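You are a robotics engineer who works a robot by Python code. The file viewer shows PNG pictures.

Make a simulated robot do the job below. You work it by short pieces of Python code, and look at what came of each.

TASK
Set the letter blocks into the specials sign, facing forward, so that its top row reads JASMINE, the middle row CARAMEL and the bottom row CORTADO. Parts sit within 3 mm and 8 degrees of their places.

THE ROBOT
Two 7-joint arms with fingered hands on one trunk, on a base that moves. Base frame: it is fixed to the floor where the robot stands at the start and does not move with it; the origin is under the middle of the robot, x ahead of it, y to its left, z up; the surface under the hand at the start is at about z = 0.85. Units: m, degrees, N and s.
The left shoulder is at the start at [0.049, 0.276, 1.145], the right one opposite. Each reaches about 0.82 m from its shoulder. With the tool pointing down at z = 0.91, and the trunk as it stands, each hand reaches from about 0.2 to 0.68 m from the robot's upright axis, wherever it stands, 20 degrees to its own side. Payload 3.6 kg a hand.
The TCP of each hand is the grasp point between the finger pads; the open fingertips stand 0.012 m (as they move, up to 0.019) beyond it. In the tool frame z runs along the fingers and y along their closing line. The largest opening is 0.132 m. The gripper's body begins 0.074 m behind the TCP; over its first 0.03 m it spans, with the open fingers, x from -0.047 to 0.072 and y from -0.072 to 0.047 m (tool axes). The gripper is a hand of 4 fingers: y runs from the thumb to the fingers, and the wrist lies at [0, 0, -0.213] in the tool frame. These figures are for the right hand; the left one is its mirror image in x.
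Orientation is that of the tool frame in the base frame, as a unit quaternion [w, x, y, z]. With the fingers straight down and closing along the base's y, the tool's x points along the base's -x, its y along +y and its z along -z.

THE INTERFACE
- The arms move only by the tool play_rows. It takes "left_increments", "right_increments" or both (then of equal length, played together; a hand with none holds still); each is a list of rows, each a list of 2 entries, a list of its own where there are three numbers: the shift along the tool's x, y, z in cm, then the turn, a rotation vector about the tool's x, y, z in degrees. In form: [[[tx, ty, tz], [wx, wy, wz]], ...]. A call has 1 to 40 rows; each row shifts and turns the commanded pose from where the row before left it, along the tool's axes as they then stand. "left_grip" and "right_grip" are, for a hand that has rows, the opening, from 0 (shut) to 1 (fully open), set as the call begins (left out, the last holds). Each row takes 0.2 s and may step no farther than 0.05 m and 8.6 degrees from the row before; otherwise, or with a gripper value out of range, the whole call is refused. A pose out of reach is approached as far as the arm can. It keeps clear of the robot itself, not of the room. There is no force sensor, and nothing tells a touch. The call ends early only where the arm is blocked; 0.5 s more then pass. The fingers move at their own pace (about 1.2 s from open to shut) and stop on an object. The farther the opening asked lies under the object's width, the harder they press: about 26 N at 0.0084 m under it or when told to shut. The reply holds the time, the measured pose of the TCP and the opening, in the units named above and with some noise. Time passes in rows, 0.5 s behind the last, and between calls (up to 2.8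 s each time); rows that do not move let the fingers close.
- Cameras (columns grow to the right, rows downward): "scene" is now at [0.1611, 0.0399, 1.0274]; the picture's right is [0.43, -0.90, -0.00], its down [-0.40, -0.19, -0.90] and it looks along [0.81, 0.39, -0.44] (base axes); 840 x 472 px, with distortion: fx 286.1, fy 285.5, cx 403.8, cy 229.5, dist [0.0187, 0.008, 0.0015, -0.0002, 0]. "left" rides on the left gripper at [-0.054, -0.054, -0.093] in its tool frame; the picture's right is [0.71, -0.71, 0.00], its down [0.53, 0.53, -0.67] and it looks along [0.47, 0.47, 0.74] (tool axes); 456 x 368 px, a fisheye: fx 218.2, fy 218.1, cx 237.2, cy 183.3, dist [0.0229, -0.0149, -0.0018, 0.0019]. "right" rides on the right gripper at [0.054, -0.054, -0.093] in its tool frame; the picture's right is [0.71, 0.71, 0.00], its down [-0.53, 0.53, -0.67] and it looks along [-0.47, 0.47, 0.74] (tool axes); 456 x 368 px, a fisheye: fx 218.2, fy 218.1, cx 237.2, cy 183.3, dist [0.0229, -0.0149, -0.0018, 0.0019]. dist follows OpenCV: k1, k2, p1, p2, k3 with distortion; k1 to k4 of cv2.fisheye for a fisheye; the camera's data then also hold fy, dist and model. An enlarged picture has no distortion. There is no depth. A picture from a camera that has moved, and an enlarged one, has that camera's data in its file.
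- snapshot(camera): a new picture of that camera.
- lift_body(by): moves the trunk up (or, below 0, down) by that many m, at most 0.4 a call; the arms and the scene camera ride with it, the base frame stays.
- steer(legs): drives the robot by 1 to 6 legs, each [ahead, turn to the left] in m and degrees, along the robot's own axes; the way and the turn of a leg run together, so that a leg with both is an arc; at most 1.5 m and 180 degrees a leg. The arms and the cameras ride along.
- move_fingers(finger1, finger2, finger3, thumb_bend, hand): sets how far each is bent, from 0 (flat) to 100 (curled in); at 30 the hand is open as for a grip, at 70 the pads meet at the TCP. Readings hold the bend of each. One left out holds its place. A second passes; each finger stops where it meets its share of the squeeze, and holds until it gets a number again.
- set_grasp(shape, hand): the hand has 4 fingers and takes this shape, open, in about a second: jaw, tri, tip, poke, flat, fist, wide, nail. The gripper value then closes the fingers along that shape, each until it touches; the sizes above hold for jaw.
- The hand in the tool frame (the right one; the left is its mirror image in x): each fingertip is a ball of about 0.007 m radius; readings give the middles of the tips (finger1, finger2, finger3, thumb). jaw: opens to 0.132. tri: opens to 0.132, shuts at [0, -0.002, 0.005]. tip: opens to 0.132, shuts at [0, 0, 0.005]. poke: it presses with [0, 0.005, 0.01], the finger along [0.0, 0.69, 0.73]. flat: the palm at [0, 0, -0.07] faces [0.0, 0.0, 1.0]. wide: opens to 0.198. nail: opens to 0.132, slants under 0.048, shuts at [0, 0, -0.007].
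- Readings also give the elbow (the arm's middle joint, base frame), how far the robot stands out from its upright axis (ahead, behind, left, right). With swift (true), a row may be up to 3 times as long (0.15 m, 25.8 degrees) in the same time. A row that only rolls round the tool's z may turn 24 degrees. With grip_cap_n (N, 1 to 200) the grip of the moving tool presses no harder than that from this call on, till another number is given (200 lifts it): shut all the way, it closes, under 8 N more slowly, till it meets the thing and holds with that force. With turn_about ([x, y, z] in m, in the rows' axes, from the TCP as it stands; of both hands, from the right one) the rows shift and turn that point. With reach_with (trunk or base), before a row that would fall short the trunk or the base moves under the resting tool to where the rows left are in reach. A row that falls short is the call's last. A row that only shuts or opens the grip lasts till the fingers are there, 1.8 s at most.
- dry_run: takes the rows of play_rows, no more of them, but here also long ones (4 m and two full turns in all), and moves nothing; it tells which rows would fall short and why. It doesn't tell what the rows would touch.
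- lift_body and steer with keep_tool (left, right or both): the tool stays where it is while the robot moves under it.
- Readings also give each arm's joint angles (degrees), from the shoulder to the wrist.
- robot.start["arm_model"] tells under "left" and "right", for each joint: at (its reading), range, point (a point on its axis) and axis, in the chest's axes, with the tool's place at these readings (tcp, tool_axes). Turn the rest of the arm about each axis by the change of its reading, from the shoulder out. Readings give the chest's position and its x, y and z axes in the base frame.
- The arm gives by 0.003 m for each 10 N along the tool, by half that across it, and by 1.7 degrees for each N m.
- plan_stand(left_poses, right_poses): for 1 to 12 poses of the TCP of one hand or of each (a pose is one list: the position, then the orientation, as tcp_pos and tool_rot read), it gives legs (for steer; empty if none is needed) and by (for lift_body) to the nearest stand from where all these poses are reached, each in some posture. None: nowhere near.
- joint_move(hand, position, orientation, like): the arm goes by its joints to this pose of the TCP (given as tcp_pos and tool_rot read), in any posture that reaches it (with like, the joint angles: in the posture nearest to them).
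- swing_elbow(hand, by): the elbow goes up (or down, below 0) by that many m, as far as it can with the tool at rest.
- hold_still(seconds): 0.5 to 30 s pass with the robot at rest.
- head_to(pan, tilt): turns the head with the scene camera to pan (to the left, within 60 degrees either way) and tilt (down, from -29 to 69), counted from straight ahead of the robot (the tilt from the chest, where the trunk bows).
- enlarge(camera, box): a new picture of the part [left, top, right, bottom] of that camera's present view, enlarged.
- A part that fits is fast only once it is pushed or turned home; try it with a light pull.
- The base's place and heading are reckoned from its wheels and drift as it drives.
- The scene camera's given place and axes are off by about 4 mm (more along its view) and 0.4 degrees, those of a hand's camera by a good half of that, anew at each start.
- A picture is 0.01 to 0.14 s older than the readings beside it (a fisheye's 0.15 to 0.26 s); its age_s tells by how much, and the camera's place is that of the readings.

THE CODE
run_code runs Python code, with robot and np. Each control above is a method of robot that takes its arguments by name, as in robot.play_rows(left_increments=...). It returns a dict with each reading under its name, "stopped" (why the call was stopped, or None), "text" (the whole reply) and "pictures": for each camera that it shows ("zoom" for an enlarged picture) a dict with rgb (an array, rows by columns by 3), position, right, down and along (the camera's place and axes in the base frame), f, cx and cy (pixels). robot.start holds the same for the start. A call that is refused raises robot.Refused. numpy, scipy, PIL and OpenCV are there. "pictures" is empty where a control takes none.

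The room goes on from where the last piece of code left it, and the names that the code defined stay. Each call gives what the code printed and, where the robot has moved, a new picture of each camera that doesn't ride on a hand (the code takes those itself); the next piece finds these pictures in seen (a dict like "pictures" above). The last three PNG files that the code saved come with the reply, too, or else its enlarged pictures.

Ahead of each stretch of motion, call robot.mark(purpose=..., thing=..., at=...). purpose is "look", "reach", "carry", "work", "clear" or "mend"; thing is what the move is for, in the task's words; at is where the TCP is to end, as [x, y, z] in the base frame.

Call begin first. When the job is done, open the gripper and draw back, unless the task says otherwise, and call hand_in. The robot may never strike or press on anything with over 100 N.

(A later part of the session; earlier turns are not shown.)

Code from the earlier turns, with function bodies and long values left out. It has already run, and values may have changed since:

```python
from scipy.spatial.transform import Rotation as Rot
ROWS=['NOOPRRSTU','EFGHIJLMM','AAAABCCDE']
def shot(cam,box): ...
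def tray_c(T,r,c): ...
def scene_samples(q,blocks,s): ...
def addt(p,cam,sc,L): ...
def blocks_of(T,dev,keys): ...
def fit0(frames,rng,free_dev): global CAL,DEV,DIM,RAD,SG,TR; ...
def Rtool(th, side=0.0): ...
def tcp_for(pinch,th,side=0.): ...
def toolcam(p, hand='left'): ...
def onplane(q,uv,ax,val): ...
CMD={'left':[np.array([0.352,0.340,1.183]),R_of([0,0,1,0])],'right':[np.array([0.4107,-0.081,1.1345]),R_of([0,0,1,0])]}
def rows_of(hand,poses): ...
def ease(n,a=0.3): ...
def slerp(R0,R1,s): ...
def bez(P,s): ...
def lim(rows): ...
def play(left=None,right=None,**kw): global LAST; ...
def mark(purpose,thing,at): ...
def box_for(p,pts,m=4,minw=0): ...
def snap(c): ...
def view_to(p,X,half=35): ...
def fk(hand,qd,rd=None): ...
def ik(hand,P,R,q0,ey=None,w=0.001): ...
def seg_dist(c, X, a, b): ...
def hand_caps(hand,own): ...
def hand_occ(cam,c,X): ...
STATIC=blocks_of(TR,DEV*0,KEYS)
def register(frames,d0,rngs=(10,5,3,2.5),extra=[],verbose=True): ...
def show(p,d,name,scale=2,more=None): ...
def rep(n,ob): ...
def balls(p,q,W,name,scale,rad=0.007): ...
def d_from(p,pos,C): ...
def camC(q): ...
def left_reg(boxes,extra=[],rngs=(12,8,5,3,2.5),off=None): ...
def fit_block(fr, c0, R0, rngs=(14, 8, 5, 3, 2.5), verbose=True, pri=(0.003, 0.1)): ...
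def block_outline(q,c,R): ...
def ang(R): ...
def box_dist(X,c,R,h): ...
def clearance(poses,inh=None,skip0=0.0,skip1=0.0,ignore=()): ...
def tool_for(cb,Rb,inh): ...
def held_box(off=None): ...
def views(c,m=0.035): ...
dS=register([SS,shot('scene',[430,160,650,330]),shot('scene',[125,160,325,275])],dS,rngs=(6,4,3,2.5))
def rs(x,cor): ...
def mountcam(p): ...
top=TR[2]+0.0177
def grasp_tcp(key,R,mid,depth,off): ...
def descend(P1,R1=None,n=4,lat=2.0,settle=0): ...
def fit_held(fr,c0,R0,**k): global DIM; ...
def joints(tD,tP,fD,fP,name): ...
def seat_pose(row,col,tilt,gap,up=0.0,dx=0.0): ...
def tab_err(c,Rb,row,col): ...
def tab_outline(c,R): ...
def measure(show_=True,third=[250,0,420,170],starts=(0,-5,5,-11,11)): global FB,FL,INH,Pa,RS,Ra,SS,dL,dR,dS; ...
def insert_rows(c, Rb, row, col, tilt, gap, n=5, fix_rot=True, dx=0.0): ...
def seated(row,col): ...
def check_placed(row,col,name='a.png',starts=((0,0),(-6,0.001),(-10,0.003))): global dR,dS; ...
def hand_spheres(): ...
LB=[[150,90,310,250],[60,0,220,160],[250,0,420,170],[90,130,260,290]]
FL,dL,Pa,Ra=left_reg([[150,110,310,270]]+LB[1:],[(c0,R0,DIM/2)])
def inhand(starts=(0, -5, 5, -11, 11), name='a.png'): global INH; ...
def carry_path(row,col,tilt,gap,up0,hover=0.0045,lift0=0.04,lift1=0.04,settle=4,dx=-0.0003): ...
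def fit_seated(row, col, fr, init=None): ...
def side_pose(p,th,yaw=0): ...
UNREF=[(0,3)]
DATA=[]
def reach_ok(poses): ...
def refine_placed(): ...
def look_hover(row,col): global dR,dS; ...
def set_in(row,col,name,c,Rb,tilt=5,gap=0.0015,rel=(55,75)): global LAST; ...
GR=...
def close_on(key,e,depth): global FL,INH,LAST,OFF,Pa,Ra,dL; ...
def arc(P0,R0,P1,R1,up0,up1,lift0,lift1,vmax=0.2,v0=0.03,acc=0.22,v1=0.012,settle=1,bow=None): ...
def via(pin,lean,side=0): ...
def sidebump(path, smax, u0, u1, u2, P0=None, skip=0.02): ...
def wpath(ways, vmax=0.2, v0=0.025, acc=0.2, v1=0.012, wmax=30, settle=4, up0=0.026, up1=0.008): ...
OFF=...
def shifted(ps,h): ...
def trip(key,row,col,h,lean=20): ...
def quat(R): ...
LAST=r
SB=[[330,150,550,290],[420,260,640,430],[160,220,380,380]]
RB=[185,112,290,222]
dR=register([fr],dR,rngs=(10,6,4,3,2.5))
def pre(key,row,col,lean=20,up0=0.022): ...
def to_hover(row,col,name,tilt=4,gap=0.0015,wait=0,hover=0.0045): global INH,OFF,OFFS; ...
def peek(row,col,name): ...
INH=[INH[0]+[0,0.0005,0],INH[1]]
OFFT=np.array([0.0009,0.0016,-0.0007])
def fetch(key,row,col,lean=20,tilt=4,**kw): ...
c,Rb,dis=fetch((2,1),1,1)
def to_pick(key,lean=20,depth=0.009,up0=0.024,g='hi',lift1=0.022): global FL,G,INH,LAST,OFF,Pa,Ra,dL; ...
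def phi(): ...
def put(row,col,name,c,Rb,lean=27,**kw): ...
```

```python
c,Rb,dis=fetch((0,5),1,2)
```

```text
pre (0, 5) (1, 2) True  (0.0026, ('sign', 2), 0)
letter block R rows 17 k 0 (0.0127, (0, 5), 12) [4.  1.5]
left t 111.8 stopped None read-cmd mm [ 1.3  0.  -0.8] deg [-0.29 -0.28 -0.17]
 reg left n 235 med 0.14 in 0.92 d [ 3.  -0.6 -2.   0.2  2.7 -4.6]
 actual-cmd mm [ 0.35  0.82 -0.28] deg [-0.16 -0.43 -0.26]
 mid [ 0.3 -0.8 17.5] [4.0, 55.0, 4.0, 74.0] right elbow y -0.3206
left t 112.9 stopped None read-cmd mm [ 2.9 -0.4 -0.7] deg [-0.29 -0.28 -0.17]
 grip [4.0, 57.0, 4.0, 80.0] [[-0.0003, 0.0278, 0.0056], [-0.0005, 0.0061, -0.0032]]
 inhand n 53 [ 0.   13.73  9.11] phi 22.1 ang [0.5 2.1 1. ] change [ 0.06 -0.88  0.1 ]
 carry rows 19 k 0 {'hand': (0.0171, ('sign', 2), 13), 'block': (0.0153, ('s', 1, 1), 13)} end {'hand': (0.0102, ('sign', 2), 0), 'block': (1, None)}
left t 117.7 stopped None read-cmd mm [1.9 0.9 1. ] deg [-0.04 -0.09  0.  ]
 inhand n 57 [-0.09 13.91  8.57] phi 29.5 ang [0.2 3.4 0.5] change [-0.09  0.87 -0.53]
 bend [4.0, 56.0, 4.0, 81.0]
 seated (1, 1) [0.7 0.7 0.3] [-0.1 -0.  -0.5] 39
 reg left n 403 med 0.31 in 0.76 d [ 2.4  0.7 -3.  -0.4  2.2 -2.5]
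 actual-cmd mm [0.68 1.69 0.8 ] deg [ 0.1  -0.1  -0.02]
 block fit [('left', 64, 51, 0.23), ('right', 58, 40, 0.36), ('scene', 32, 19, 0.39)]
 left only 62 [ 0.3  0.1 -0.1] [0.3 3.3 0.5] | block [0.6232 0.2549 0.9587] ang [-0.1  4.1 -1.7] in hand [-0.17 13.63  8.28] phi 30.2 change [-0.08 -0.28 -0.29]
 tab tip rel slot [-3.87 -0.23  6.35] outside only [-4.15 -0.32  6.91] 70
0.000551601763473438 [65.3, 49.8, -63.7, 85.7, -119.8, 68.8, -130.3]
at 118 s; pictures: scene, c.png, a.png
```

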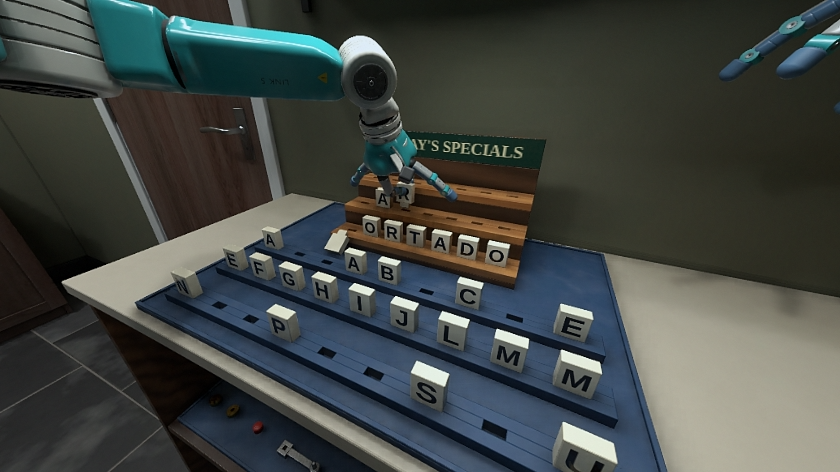

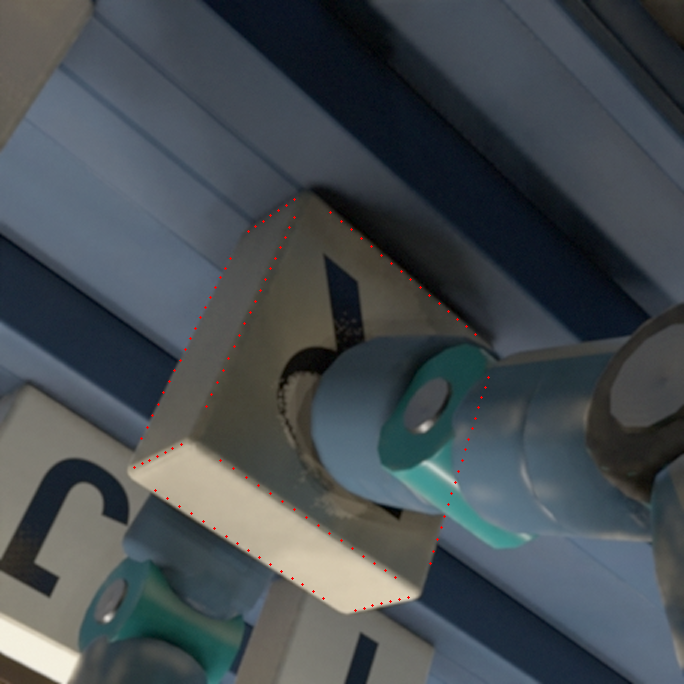

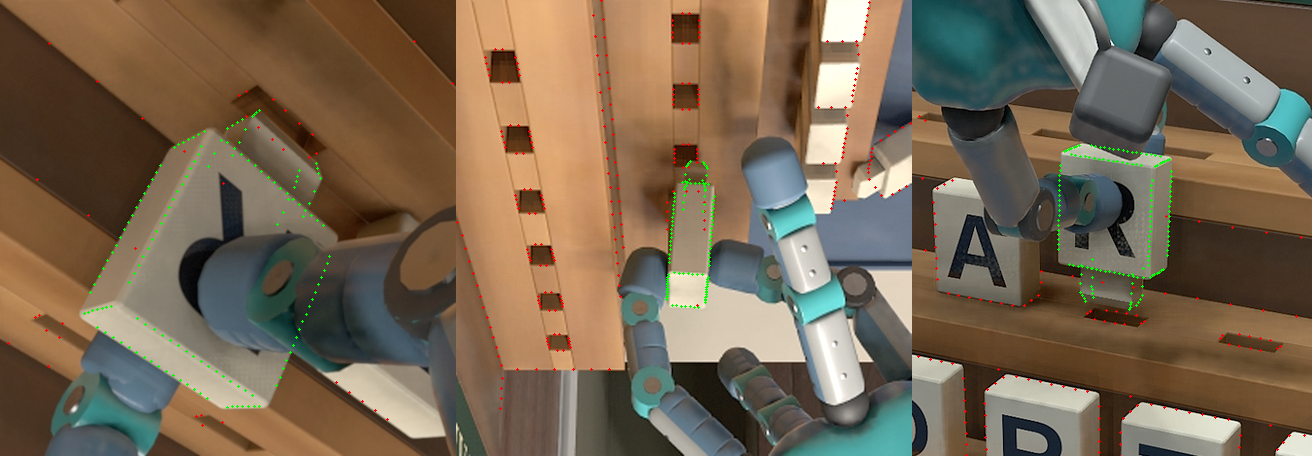

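```python
p0=phi();c,Rb,dis=look_hover(1,2);print(p0,phi(),dis)
if abs(phi()-p0)<1.5 and dis<0.001: put(1,2,'R',c,Rb)
```

```text
inhand n 57 [-0.08 13.92  8.59] phi 29.5 ang [0.2 3.4 0.4] change [0.09 0.29 0.31]
 bend [4.0, 56.0, 4.0, 81.0]
 seated (1, 1) [0.2 0.5 0.5] [-0.1 -0.  -1.3] 41
 reg left n 400 med 0.32 in 0.75 d [ 2.4  0.7 -3.  -0.4  2.2 -2.5]
 actual-cmd mm [0.68 1.69 0.8 ] deg [ 0.1  -0.09 -0.02]
 block fit [('left', 52, 39, 0.31), ('right', 57, 42, 0.32), ('scene', 32, 20, 0.63)]
 left only 61 [ 0.5  0.1 -0.5] [0.3 3.3 0.5] | block [0.6231 0.2549 0.9591] ang [-0.6  4.7 -1.1] in hand [-0.26 13.71  7.87] phi 30.9 change [-0.18 -0.21 -0.72]
 tab tip rel slot [-4.33 -0.6   6.77] outside only [-4.31 -0.48  6.96] 68
30.214956350381826 30.873447413322793 0.00018435324352009767
 tilt 0.5
left t 119.0 stopped None read-cmd mm [1.6 0.3 1. ] deg [-0.18  0.21 -0.09]
 in slot [0.1 2.3 1.9] [0.7 0.4 0.5] 55
 open 119.9 [4.0, 55.0, 4.0, 75.0]
 placed (1, 2) off mm [ 0.1  3.1 -1. ] ang [-2.4  0.5  0.1] n 61
at 120 s; pictures: scene, a.png, b.png
```

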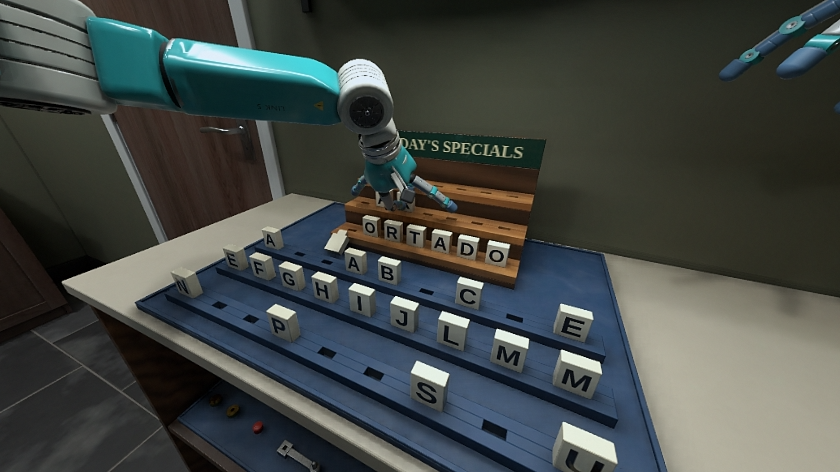

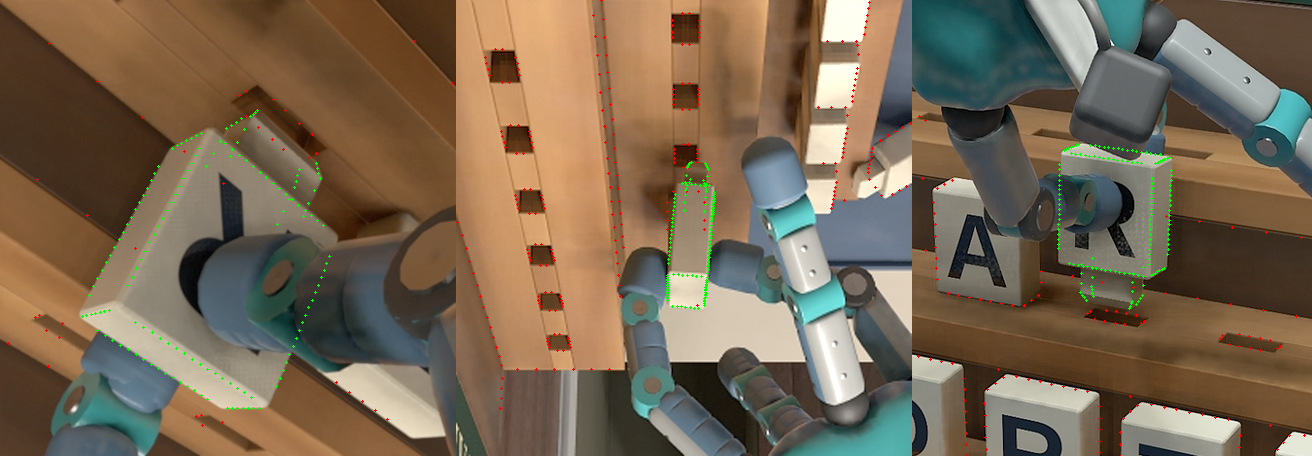

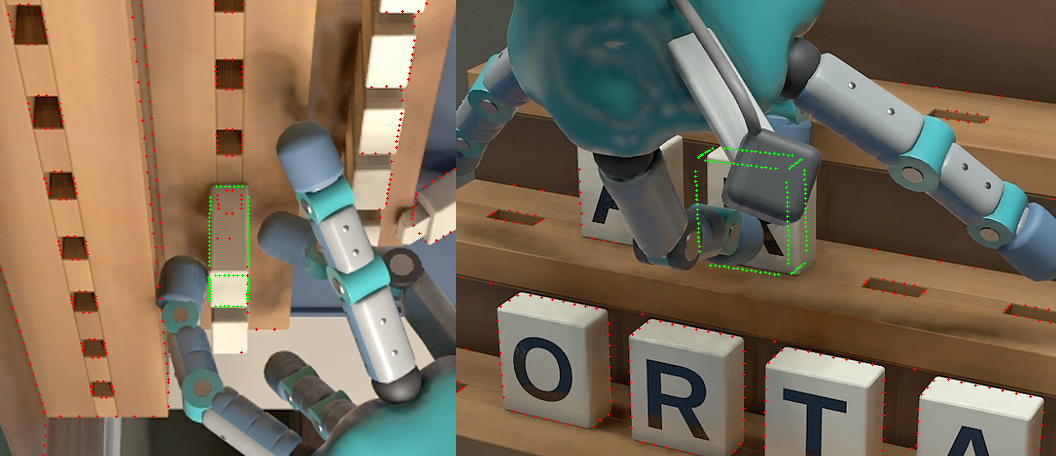

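```python
def recheck():
    global dS,dR
    if not UNREF: return
    dS=register([shot('scene',b) for b in SB],dS,rngs=(6,4,3,2.5),verbose=False);dR=register([shot('right',RB)],dR,rngs=(5,3,2.5),verbose=False)
    refine_placed()
def predict(ph=26.5):
    global INH
    a=np.radians(ph-phi());Q=INH[1]@Rot.from_rotvec([0,a,0]).as_matrix()
    INH=[INH[0]+(INH[1][:,2]-Q[:,2])*0.002+[0,0.0007+0.3*(0.0135-INH[0][1]),-0.0004],Q]
def fetch(key,row,col,lean=20,tilt=1,ph=26.5,**kw):
    assert pre(key,row,col,lean)
    name='letter block '+ROWS[key[0]][key[1]]
    to_pick(key,lean=lean,**kw)
    assert np.abs(INH[0]-[0,0.014,0.009]).max()<0.0028,INH[0]
    recheck();predict(ph);print(' predicted',INH[0]*1000,phi())
    o=to_hover(row,col,name,tilt=tilt);print(o[2],LAST['left_joint angles']);return o
OFFS0=np.array([0.0003,0.0003,0.0002])
c,Rb,dis=fetch((2,3),1,3)
```

```text
pre (2, 3) (1, 3) True  (0.0022, ('sign', 2), 0)
letter block A rows 13 k 0 (0.0119, (2, 3), 8) [3.3 3.2]
left t 122.6 stopped None read-cmd mm [ 1.1 -0.   0.7] deg [-0.21 -0.36 -0.15]
 reg left n 452 med 0.31 in 0.77 d [ 2.9 -1.5 -2.2  2.1  3.4 -2.3]
 actual-cmd mm [0.27 1.22 0.22] deg [-0.05 -0.34 -0.12]
 mid [ 0.2 -0.4 18. ] [4.0, 55.0, 4.0, 75.0] right elbow y -0.3206
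left t 123.8 stopped None read-cmd mm [ 1.5 -0.9  1.1] deg [-0.21 -0.36 -0.15]
 grip [4.0, 57.0, 4.0, 79.0] [[-0.0003, 0.0289, 0.0059], [0.0004, 0.0052, -0.0029]]
 inhand n 54 [ 0.62 13.8   8.84] phi 19.4 ang [ 1.  -0.6  0.7] change [ 0.65 -0.81 -0.19]
 seated (1, 1) [ 0.1  0.4 -0.1] [ 0.2 -0.2 -0.5] 116
 seated (1, 2) [ 0.1 -0.7  0. ] [ 0.2 -0.2 -0.5] 133
 predicted [ 0.6204 14.1835  8.3473] 26.499631921567946
 carry rows 16 k 0 {'hand': (0.0163, ('sign', 2), 9), 'block': (0.0117, ('s', 1, 2), 9)} end {'hand': (0.0082, ('sign', 2), 0), 'block': (1, None)}
left t 128.1 stopped None read-cmd mm [1.3 0.2 1.5] deg [-0.09 -0.   -0.14]
 inhand n 61 [ 0.77 13.67  9.28] phi 22.5 ang [-0.9 -5.   0.1] change [0.15 0.18 0.93]
 bend [4.0, 57.0, 4.0, 79.0]
 reg left n 395 med 0.3 in 0.81 d [ 1.7 -0.2 -1.3 -0.8  2.9 -3.9]
 actual-cmd mm [-0.74  1.47 -0.03] deg [ 0.14 -0.09 -0.15]
 block fit [('left', 60, 56, 0.21), ('right', 54, 46, 0.33), ('scene', 26, 13, 0.59)]
 left only 59 [ 0.2  0.  -0.1] [-0.8 -5.1 -0. ] | block [0.623  0.2097 0.956 ] ang [-0.9 -5.  -1. ] in hand [ 0.73 13.57  9.14] phi 22.6 change [-0.05 -0.1  -0.14]
 tab tip rel slot [1.04 0.08 3.74] outside only [0.88 0.24 4.07] 67
0.0004518935532182179 [67.3, 44.9, -65.9, 85.9, -123.2, 69.4, -124.0]
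at 128 s; pictures: scene, c.png, a.png
```

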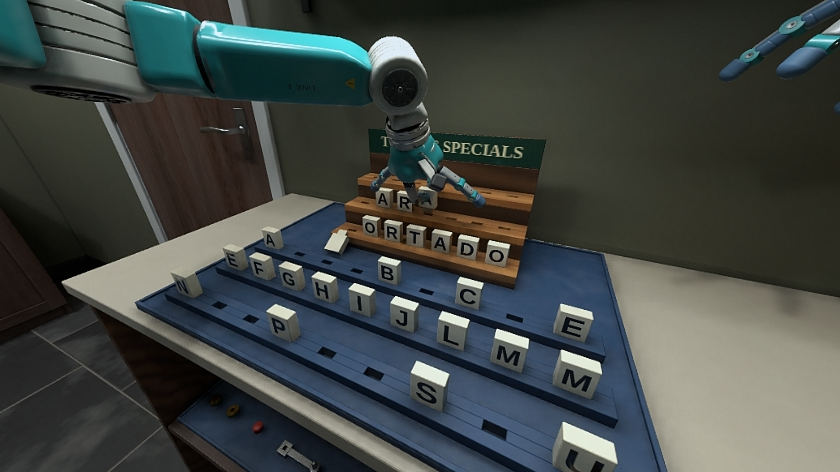

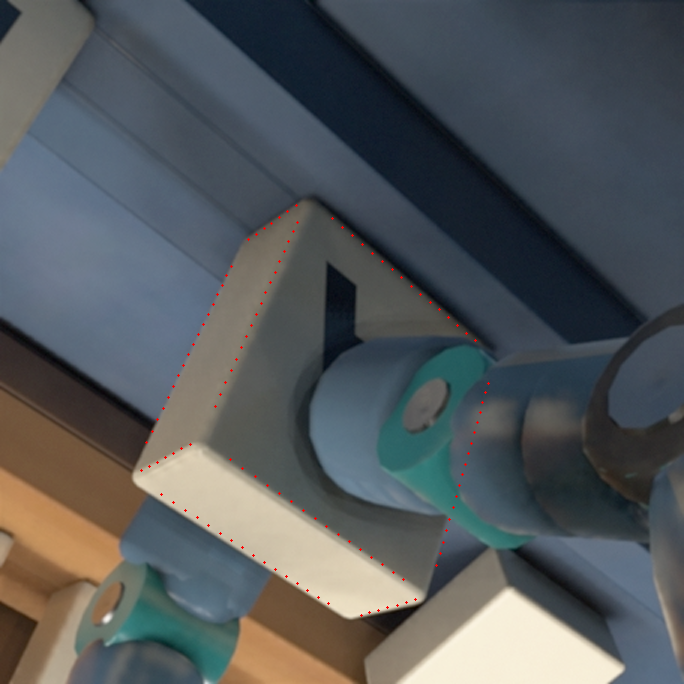

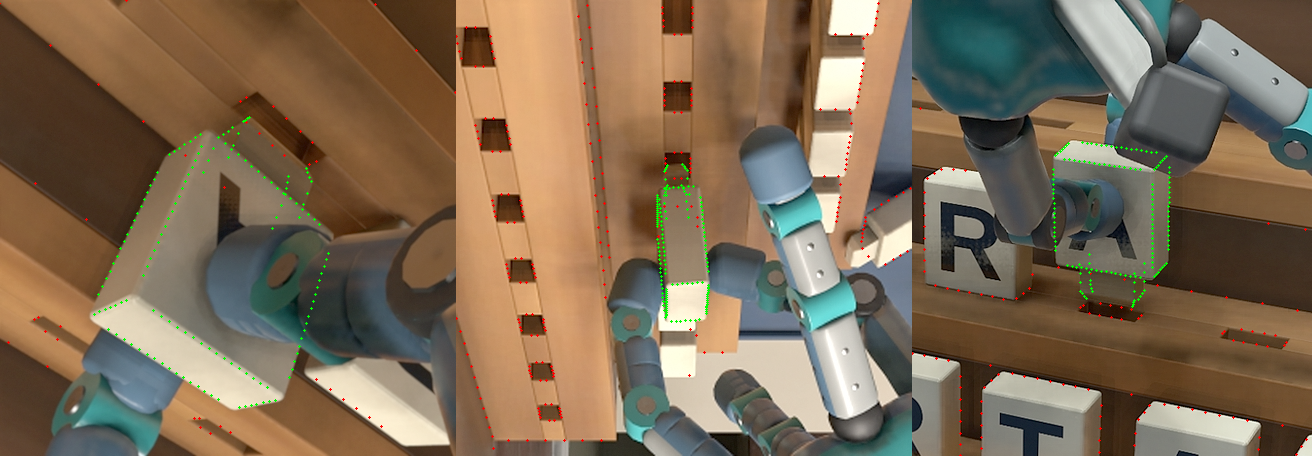

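```python
put(1,3,'A',c,Rb)
```

```text
tilt 4.4
left t 129.6 stopped None read-cmd mm [1.1 0.9 1. ] deg [-0.17  0.08 -0.19]
 in slot [-0.7  0.1  2.6] [-1.6 -2.9 -0.6] 60
 open 130.6 [4.0, 55.0, 4.0, 75.0]
 placed (1, 3) off mm [ 0.1 -1.7  0.8] ang [-0.   0.3 -0.5] n 64
at 131 s; pictures: scene, b.png
```

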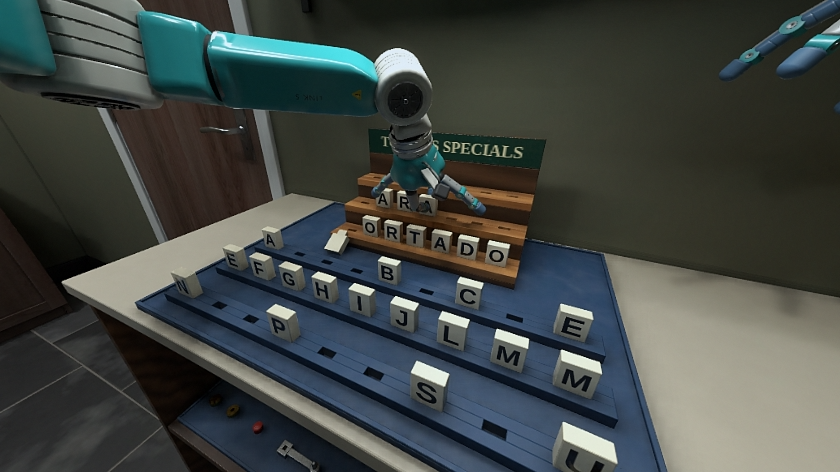

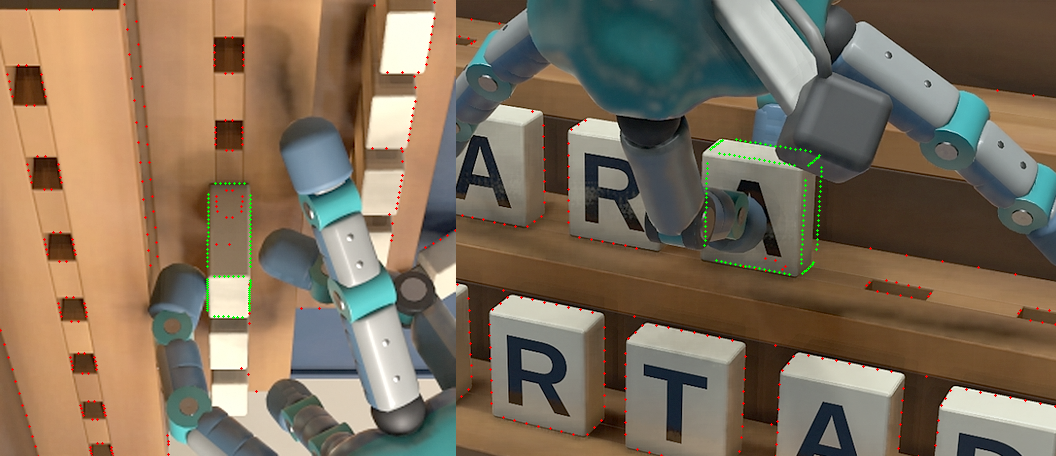

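```python
c,Rb,dis=fetch((1,8),1,4,ph=25.5,tilt=1.5)
```

```text
pre (1, 8) (1, 4) True  (0.0018, ('sign', 2), 0)
letter block M rows 17 k 0 (0.0113, (1, 8), 12) [3.9 1.2]
left t 134.2 stopped None read-cmd mm [ 2.1 -0.8  1.1] deg [-0.29 -0.12 -0.17]
 reg left n 111 med 0.2 in 0.79 d [ 1.3  1.9 -1.7  5.9 -5.3 -3.7]
 actual-cmd mm [0.35 0.4  0.74] deg [-0.28 -0.08 -0.62]
 mid [ 0.3 -1.3 18.5] [4.0, 55.0, 4.0, 75.0] right elbow y -0.3191
left t 135.3 stopped None read-cmd mm [ 1.4 -0.7 -0.5] deg [-0.29 -0.12 -0.17]
 grip [4.0, 57.0, 4.0, 79.0] [[-0.0006, 0.0278, 0.0053], [0.0003, 0.0054, -0.0028]]
 inhand n 62 [-0.31 13.58  9.39] phi 21.8 ang [0.3 1.8 0.7] change [-0.16 -1.03  0.28]
 seated (1, 3) [-0.1 -0.  -0. ] [ 0.2  0.1 -0.1] 72
 predicted [-0.3096 14.1377  8.9371] 25.50028017269603
 carry rows 19 k 0 {'hand': (0.0166, ('sign', 2), 13), 'block': (0.0147, ('s', 1, 3), 13)} end {'hand': (0.0097, ('sign', 2), 0), 'block': (1, None)}
left t 140.4 stopped None read-cmd mm [ 2.3 -0.4  1.3] deg [-0.39 -0.24 -0.18]
 inhand n 64 [-0.47 13.07  8.86] phi 25.9 ang [ 0.3 -1.1  0.8] change [-0.16 -0.36 -0.08]
 bend [4.0, 57.0, 4.0, 79.0]
 reg left n 329 med 0.29 in 0.8 d [ 2.4 -0.4 -2.3 -3.2  0.9 -4.9]
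 actual-cmd mm [1.4  0.62 0.27] deg [-0.11 -0.5  -0.1 ]
 block fit [('left', 67, 61, 0.18), ('right', 57, 44, 0.3), ('scene', 27, 22, 0.33)]
 left only 62 [-0.3 -0.1  0. ] [ 0.2 -3.4 -1.4] | block [0.6237 0.1628 0.957 ] ang [-0.1 -1.  -1.1] in hand [-0.52 12.88  8.7 ] phi 26.5 change [-0.05 -0.2  -0.15]
 tab tip rel slot [ 0.12 -0.32  4.66] outside only [-0.15 -0.33  4.77] 77
0.00024365478378522877 [69.3, 38.0, -66.0, 82.5, -125.4, 72.6, -121.3]
at 140 s; pictures: scene, c.png, a.png
```

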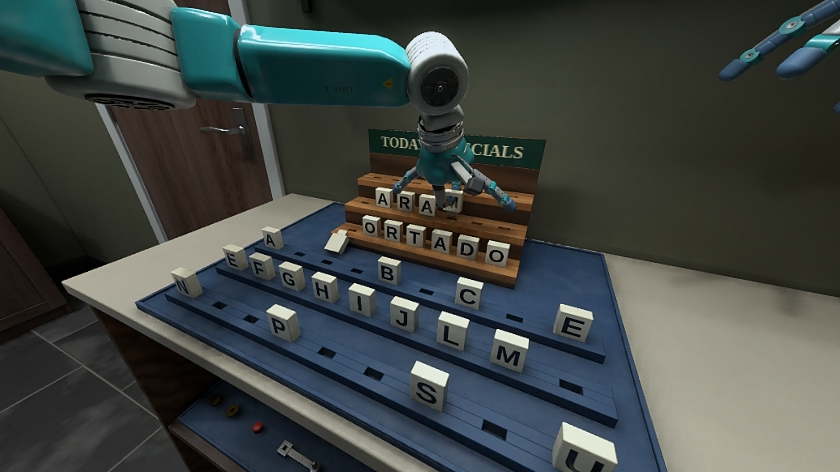

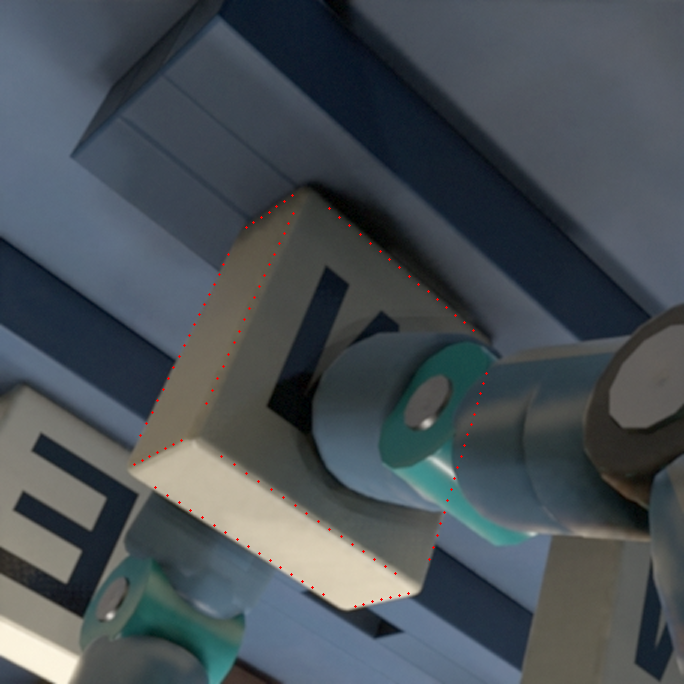

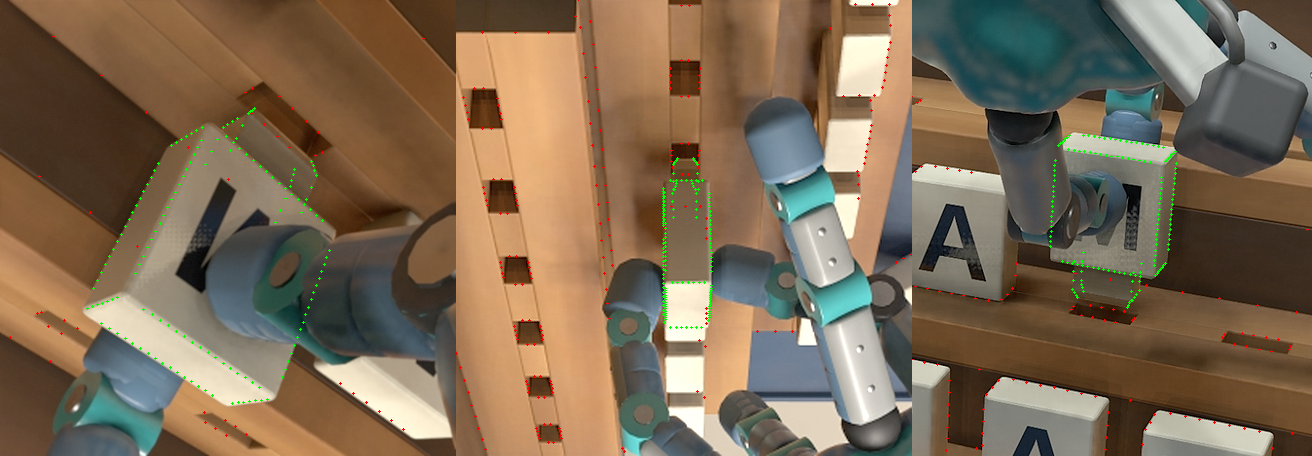

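```python
put(1,4,'M',c,Rb)
```

```text
tilt 0.5
left t 141.7 stopped None read-cmd mm [ 1.4 -1.1  1.7] deg [-0.22 -0.08 -0.04]
 in slot [-0.3 -0.6  2. ] [-0.3 -1.3 -0.7] 69
 open 142.7 [4.0, 55.0, 4.0, 75.0]
 placed (1, 4) off mm [ 0.1 -1.1  0.7] ang [ 1.9  0.2 -0.6] n 67
at 143 s; pictures: scene, b.png
```

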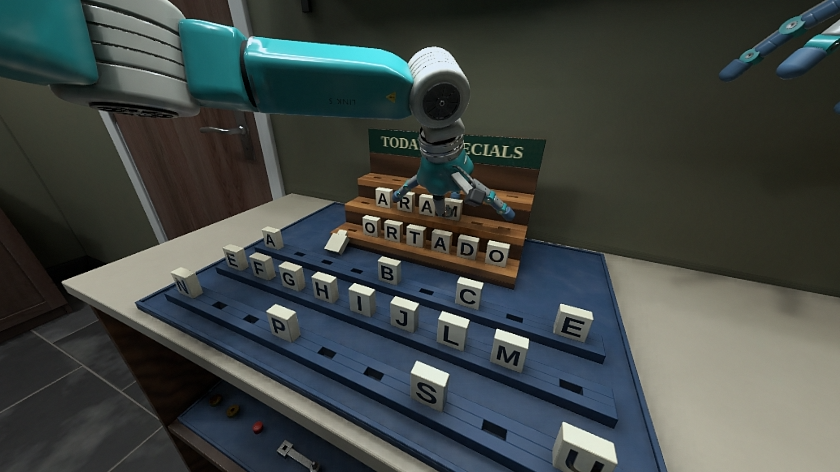

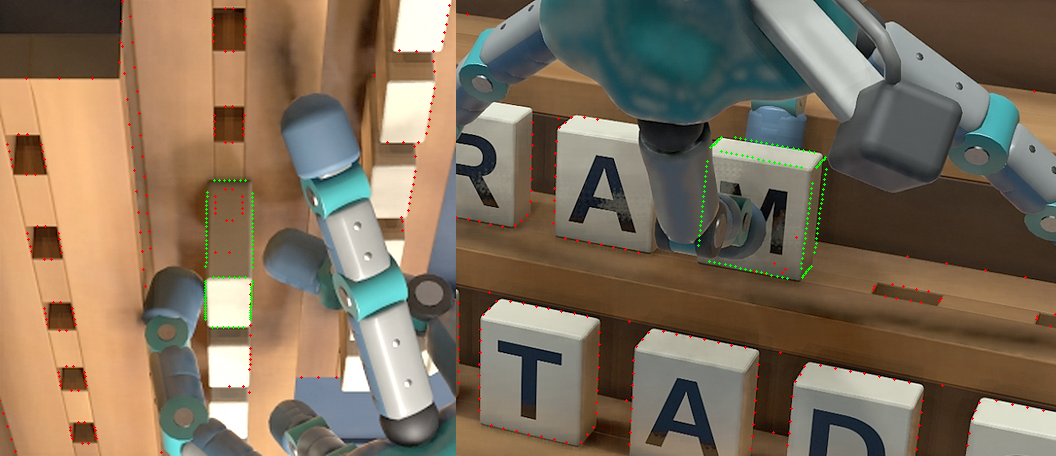

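```python
c,Rb,dis=fetch((2,8),1,5,ph=25.5,tilt=1.5)
```

```text
pre (2, 8) (1, 5) True  (0.0028, ('sign', 2), 0)
letter block E rows 15 k 0 (0.0107, ('s', 1, 4), 2) [3.9 1.4]
left t 145.8 stopped None read-cmd mm [ 2.6 -0.8  1.5] deg [ 0.11 -0.2  -0.1 ]
 reg left n 65 med 0.19 in 0.88 d [ 1.6 -1.  -2.   0.1  4.  -2.3]
 actual-cmd mm [0.91 0.68 1.1 ] deg [ 0.34 -0.22 -0.09]
 mid [ 0.9 -1.  18.9] [4.0, 55.0, 4.0, 75.0] right elbow y -0.3204
left t 147.0 stopped None read-cmd mm [ 1.7 -0.9  1. ] deg [ 0.11 -0.2  -0.1 ]
 grip [4.0, 57.0, 4.0, 79.0] [[0.0009, 0.0285, 0.0062], [-0.0001, 0.0046, -0.0018]]
 inhand n 66 [ 0.44 14.18  9.42] phi 20.8 ang [-0.1  0.8  0.7] change [ 0.49 -0.43  0.35]
 seated (1, 4) [ 0.1 -0.4 -0.4] [ 0.2 -0.4  0.6] 125
 predicted [ 0.4424 14.523   8.9548] 25.500360454258082
 carry rows 17 k 0 {'hand': (0.017, ('sign', 2), 10), 'block': (0.0137, ('s', 1, 4), 10)} end {'hand': (0.0082, ('sign', 2), 0), 'block': (1, None)}
left t 151.4 stopped None read-cmd mm [2.  0.4 0.6] deg [-0.1  -0.07  0.01]
 inhand n 57 [ 0.21 13.34  9.07] phi 23.4 ang [-0.2 -3.6 -0.3] change [-0.23 -0.49  0.12]
 bend [4.0, 57.0, 4.0, 79.0]
 reg left n 285 med 0.32 in 0.81 d [ 2.3 -1.4 -1.4 -3.4  2.9 -4.8]
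 actual-cmd mm [-0.01  0.96  0.39] deg [-0.03 -0.31  0.12]
 block fit [('left', 58, 56, 0.26), ('right', 56, 42, 0.34), ('scene', 31, 29, 0.22)]
 left only 54 [-0.   0.  -0.1] [ 0.  -4.7 -0.9] | block [0.6223 0.1174 0.9568] ang [-0.3 -3.9 -0.9] in hand [ 0.18 13.33  9.04] phi 23.4 change [-0.03 -0.   -0.04]
 tab tip rel slot [0.64 0.16 4.54] outside only [0.6  0.22 4.61] 72
0.00012411864430929265 [71.6, 31.2, -66.7, 78.7, -127.0, 74.8, -118.4]
at 151 s; pictures: scene, c.png, a.png
```

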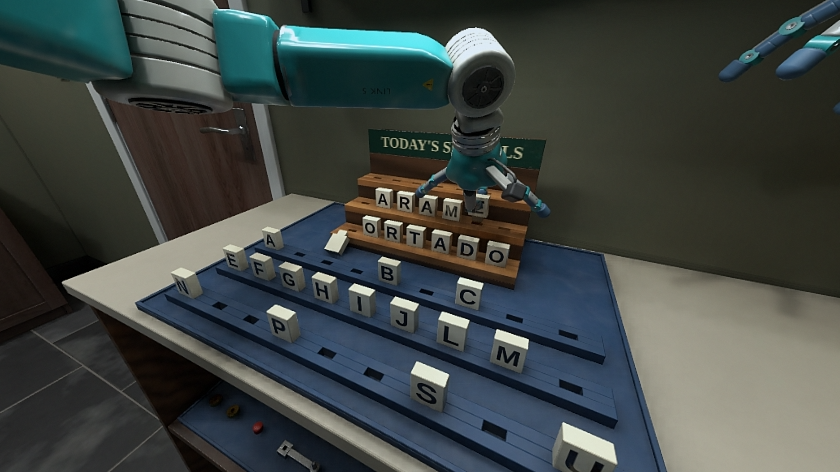

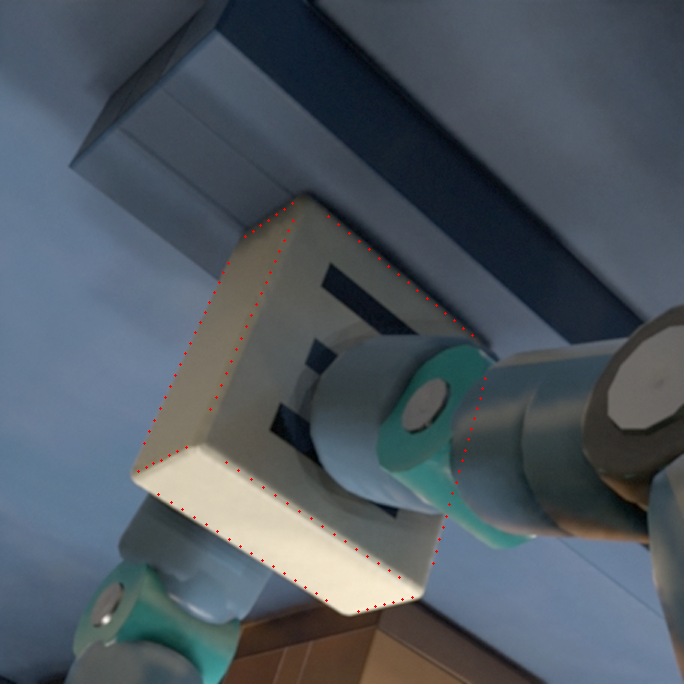

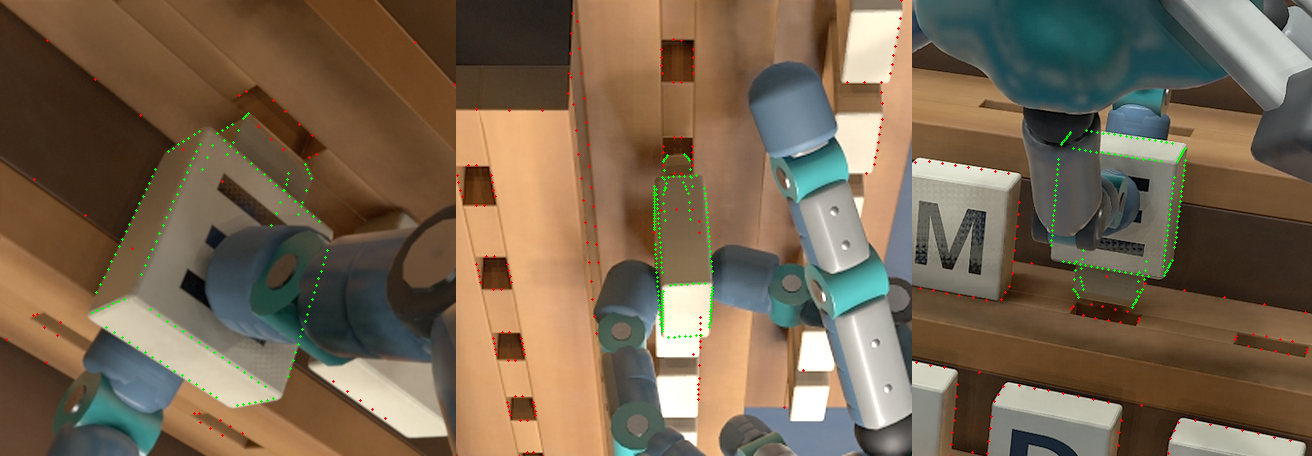

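```python
put(1,5,'E',c,Rb)
```

```text
tilt 3.6
left t 152.8 stopped None read-cmd mm [ 1.  -2.1  1.3] deg [-0.16 -0.12 -0.11]
 in slot [-0.3 -0.4  1.5] [-1.2 -4.  -0.1] 64
 open 153.7 [4.0, 55.0, 4.0, 74.0]
 placed (1, 5) off mm [ 0.3 -0.6  0.2] ang [ 0.2 -1.3 -0. ] n 89
at 154 s; pictures: scene, b.png
```

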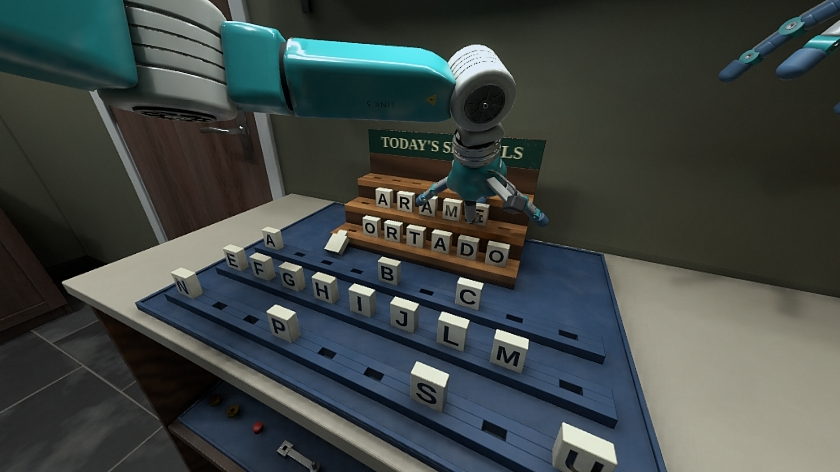

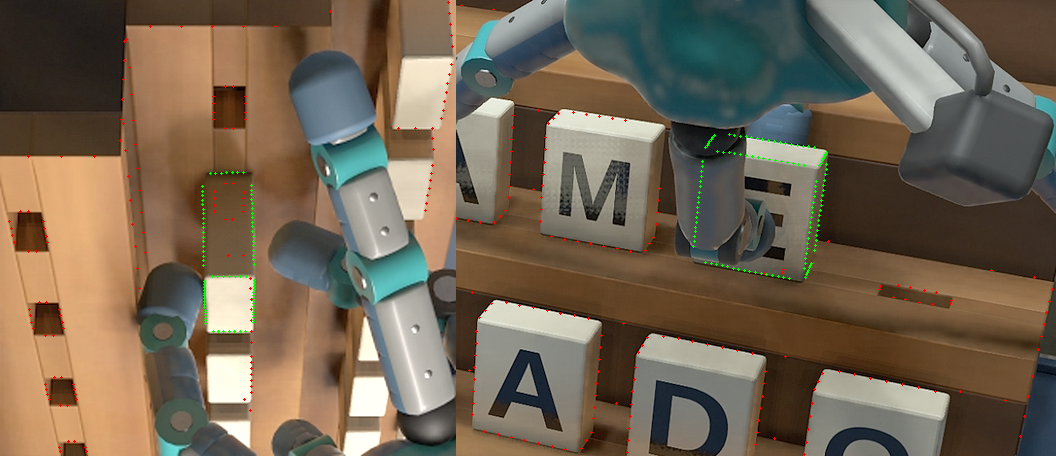

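```python
c,Rb,dis=fetch((1,6),1,6,ph=25,tilt=2)
```

```text
pre (1, 6) (1, 6) True  (0.0029, ('sign', 2), 0)
letter block L rows 15 k 0 (0.0117, (1, 6), 10) [3.8 1.5]
left t 156.8 stopped None read-cmd mm [ 1.7 -0.3  1. ] deg [-0.08 -0.36  0.03]
 reg left n 147 med 0.19 in 0.84 d [ 3.3  0.3 -2.   1.   2.1 -3.1]
 actual-cmd mm [0.18 0.24 1.09] deg [ 0.04 -0.34  0.02]
 mid [ 0.2 -1.4 18.9] [4.0, 55.0, 4.0, 75.0] right elbow y -0.3188
left t 158.0 stopped None read-cmd mm [ 2.1 -1.1  1. ] deg [-0.11 -0.36  0.19]
 grip [4.0, 57.0, 4.0, 80.0] [[-0.0003, 0.0279, 0.0054], [-0.0003, 0.0064, -0.0034]]
 inhand n 67 [-0.19 14.51  6.9 ] phi 21.1 ang [0.2 1.1 0.6] change [-0.19 -0.1  -2.13]
 seated (1, 5) [-0.1 -0.3 -0.1] [ 0.3 -0.2  0.8] 68
 predicted [-0.1879 14.7792  6.4456] 25.00023299525413
 carry rows 17 k 0 {'hand': (0.0148, ('sign', 2), 11), 'block': (0.0134, ('s', 1, 5), 10)} end {'hand': (0.0084, ('sign', 2), 0), 'block': (1, None)}
left t 162.6 stopped None read-cmd mm [ 1.4 -0.4  0.5] deg [-0.33 -0.24 -0.08]
 inhand n 65 [-0.42 14.63  6.66] phi 24.2 ang [ 0.2 -2.8 -1.6] change [-0.24  0.55  0.21]
 bend [4.0, 56.0, 4.0, 79.0]
 reg left n 208 med 0.31 in 0.77 d [ 2.9 -0.6 -1.3 -1.9  4.  -3.8]
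 actual-cmd mm [1.03 0.93 0.16] deg [-0.09 -0.32 -0.03]
 block fit [('left', 69, 65, 0.17), ('right', 69, 56, 0.25), ('scene', 31, 31, 0.33)]
 left only 65 [-0.1  0.  -0.1] [ 0.1 -3.1 -1.6] | block [0.6239 0.0715 0.957 ] ang [-0.1 -0.9 -0.7] in hand [-0.45 14.71  6.63] phi 26.4 change [-0.03  0.08 -0.03]
 tab tip rel slot [1.19 0.46 4.67] outside only [1.13 0.37 4.66] 83
8.199572680799469e-05 [73.3, 24.0, -67.3, 72.4, -128.3, 74.6, -117.2]
at 163 s; pictures: scene, c.png, a.png
```

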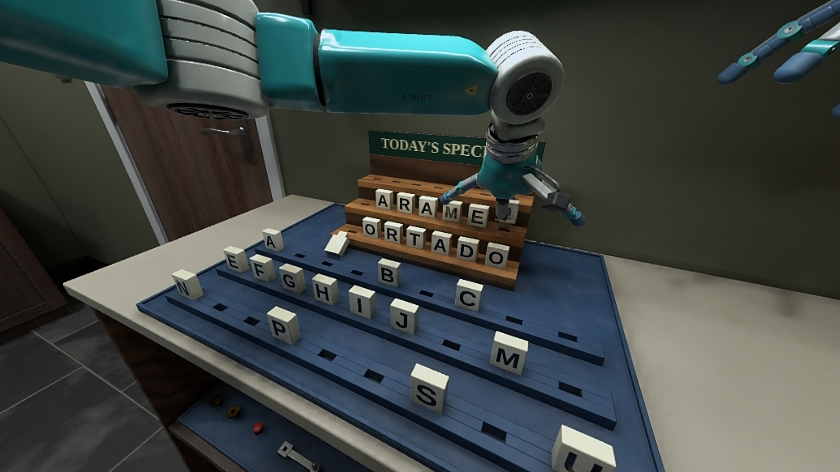

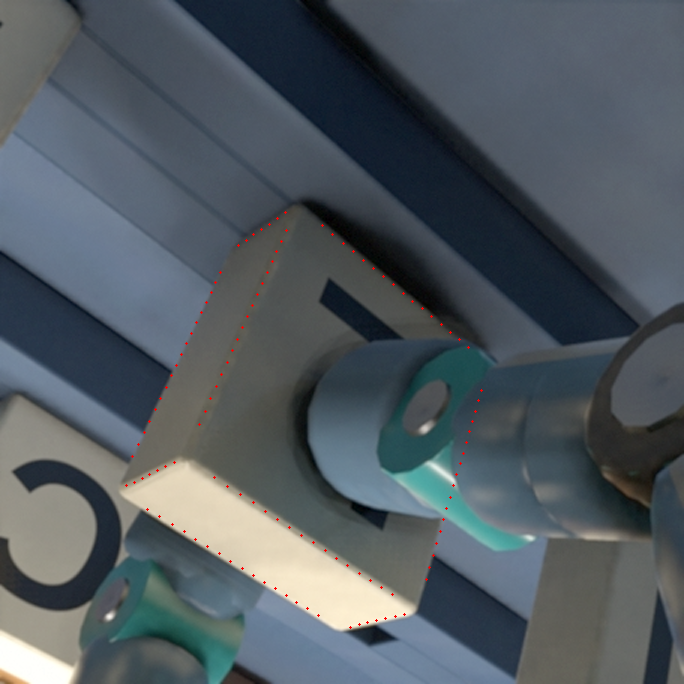

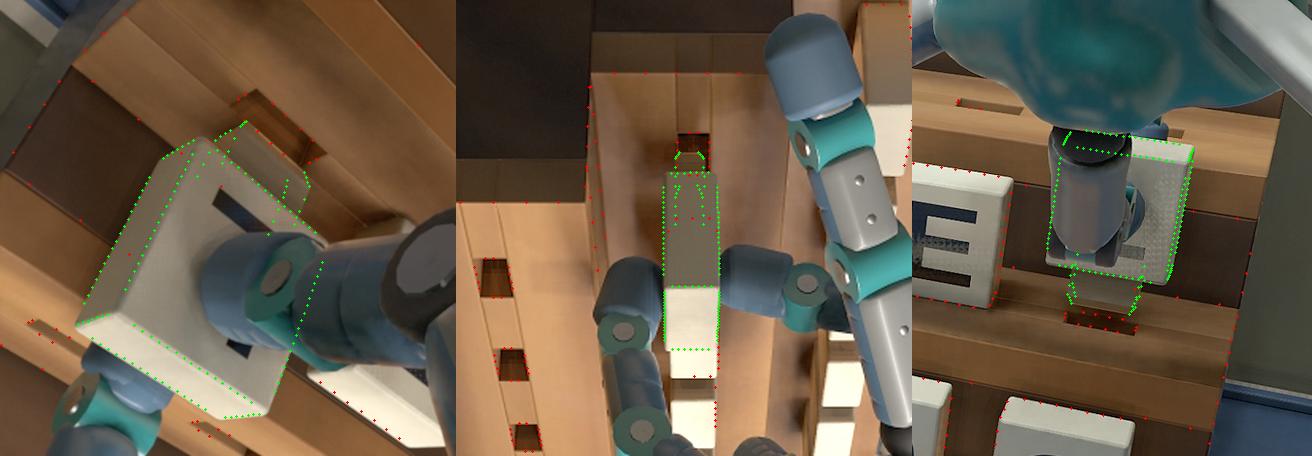

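```python
put(1,6,'L',c,Rb,lean=28)
```

```text
tilt 1.6
left t 163.9 stopped None read-cmd mm [ 1.3 -0.6  1.3] deg [-0.36  0.28 -0.39]
 in slot [-0.6 -1.   4.7] [ 0.3 -1.1  0.3] 80
Traceback (most recent call last):
  File "code106", line 1, in <module>
    put(1,6,'L',c,Rb,lean=28)
    ~~~^^^^^^^^^^^^^^^^^^^^^^
  File "code96", line 19, in put
    t=float(np.clip(lean-phi(),0.5,5));print(' tilt',round(t,1));set_in(row,col,'letter block '+name,c,Rb,tilt=t,gap=0.0011+t*0.00008,**kw)
                                                                 ~~~~~~^^^^^^^^^^^^^^^^^^^^^^^^^^^^^^^^^^^^^^^^^^^^^^^^^^^^^^^^^^^^^^^^^^^^
  File "code63", line 62, in set_in
    o=peek(row,col,'b.png');assert o[0][2]<0.0045 and o[1]>=12
                                   ^^^^^^^^^^^^^^^^^^^^^^^^^^^
AssertionError
at 164 s; pictures: scene, b.png
```

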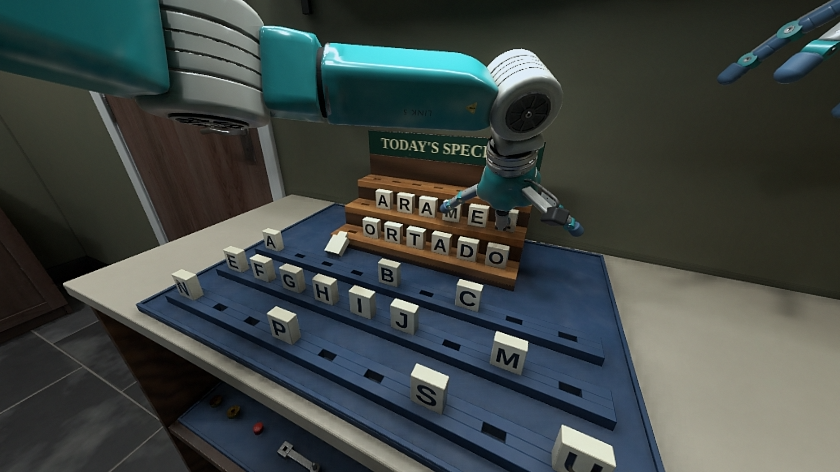

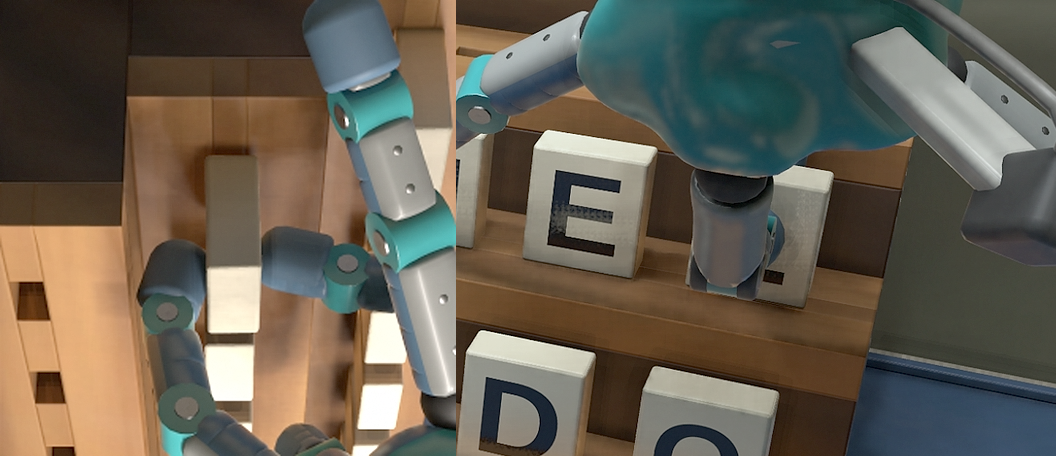

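```python
n=inhand(name=None)
c,Rb=measure(starts=(0,3,-3));c0,R0=seated(1,6);print((c-c0)*1000,ang(Rb),tab_err(c,Rb,1,6))
```

```text
inhand n 60 [-0.49 14.48  6.48] phi 24.1 ang [ 0.4 -3.6 -0.3] change [-0.03 -0.24 -0.15]
 reg left n 166 med 0.31 in 0.87 d [ 1.8  1.7 -3.3 -7.4  2.7 -4.9]
 actual-cmd mm [0.68 0.46 3.19] deg [ 0.17 -0.17 -0.18]
 block fit [('left', 57, 55, 0.15), ('right', 70, 55, 0.36), ('scene', 19, 1, 2.06)]
 left only 53 [ 0.3  0.1 -0.4] [ 0.3 -3.1 -0.7] | block [0.6226 0.0706 0.9444] ang [ 0.1 -1.4 -0.3] in hand [-0.31 14.93  6.92] phi 26.5 change [0.17 0.45 0.44]
[-0.6567 -0.3455  4.043 ] [ 0.1 -1.4 -0.3] [ 0.06 -0.29 -7.95]
at 164 s; pictures: a.png
```

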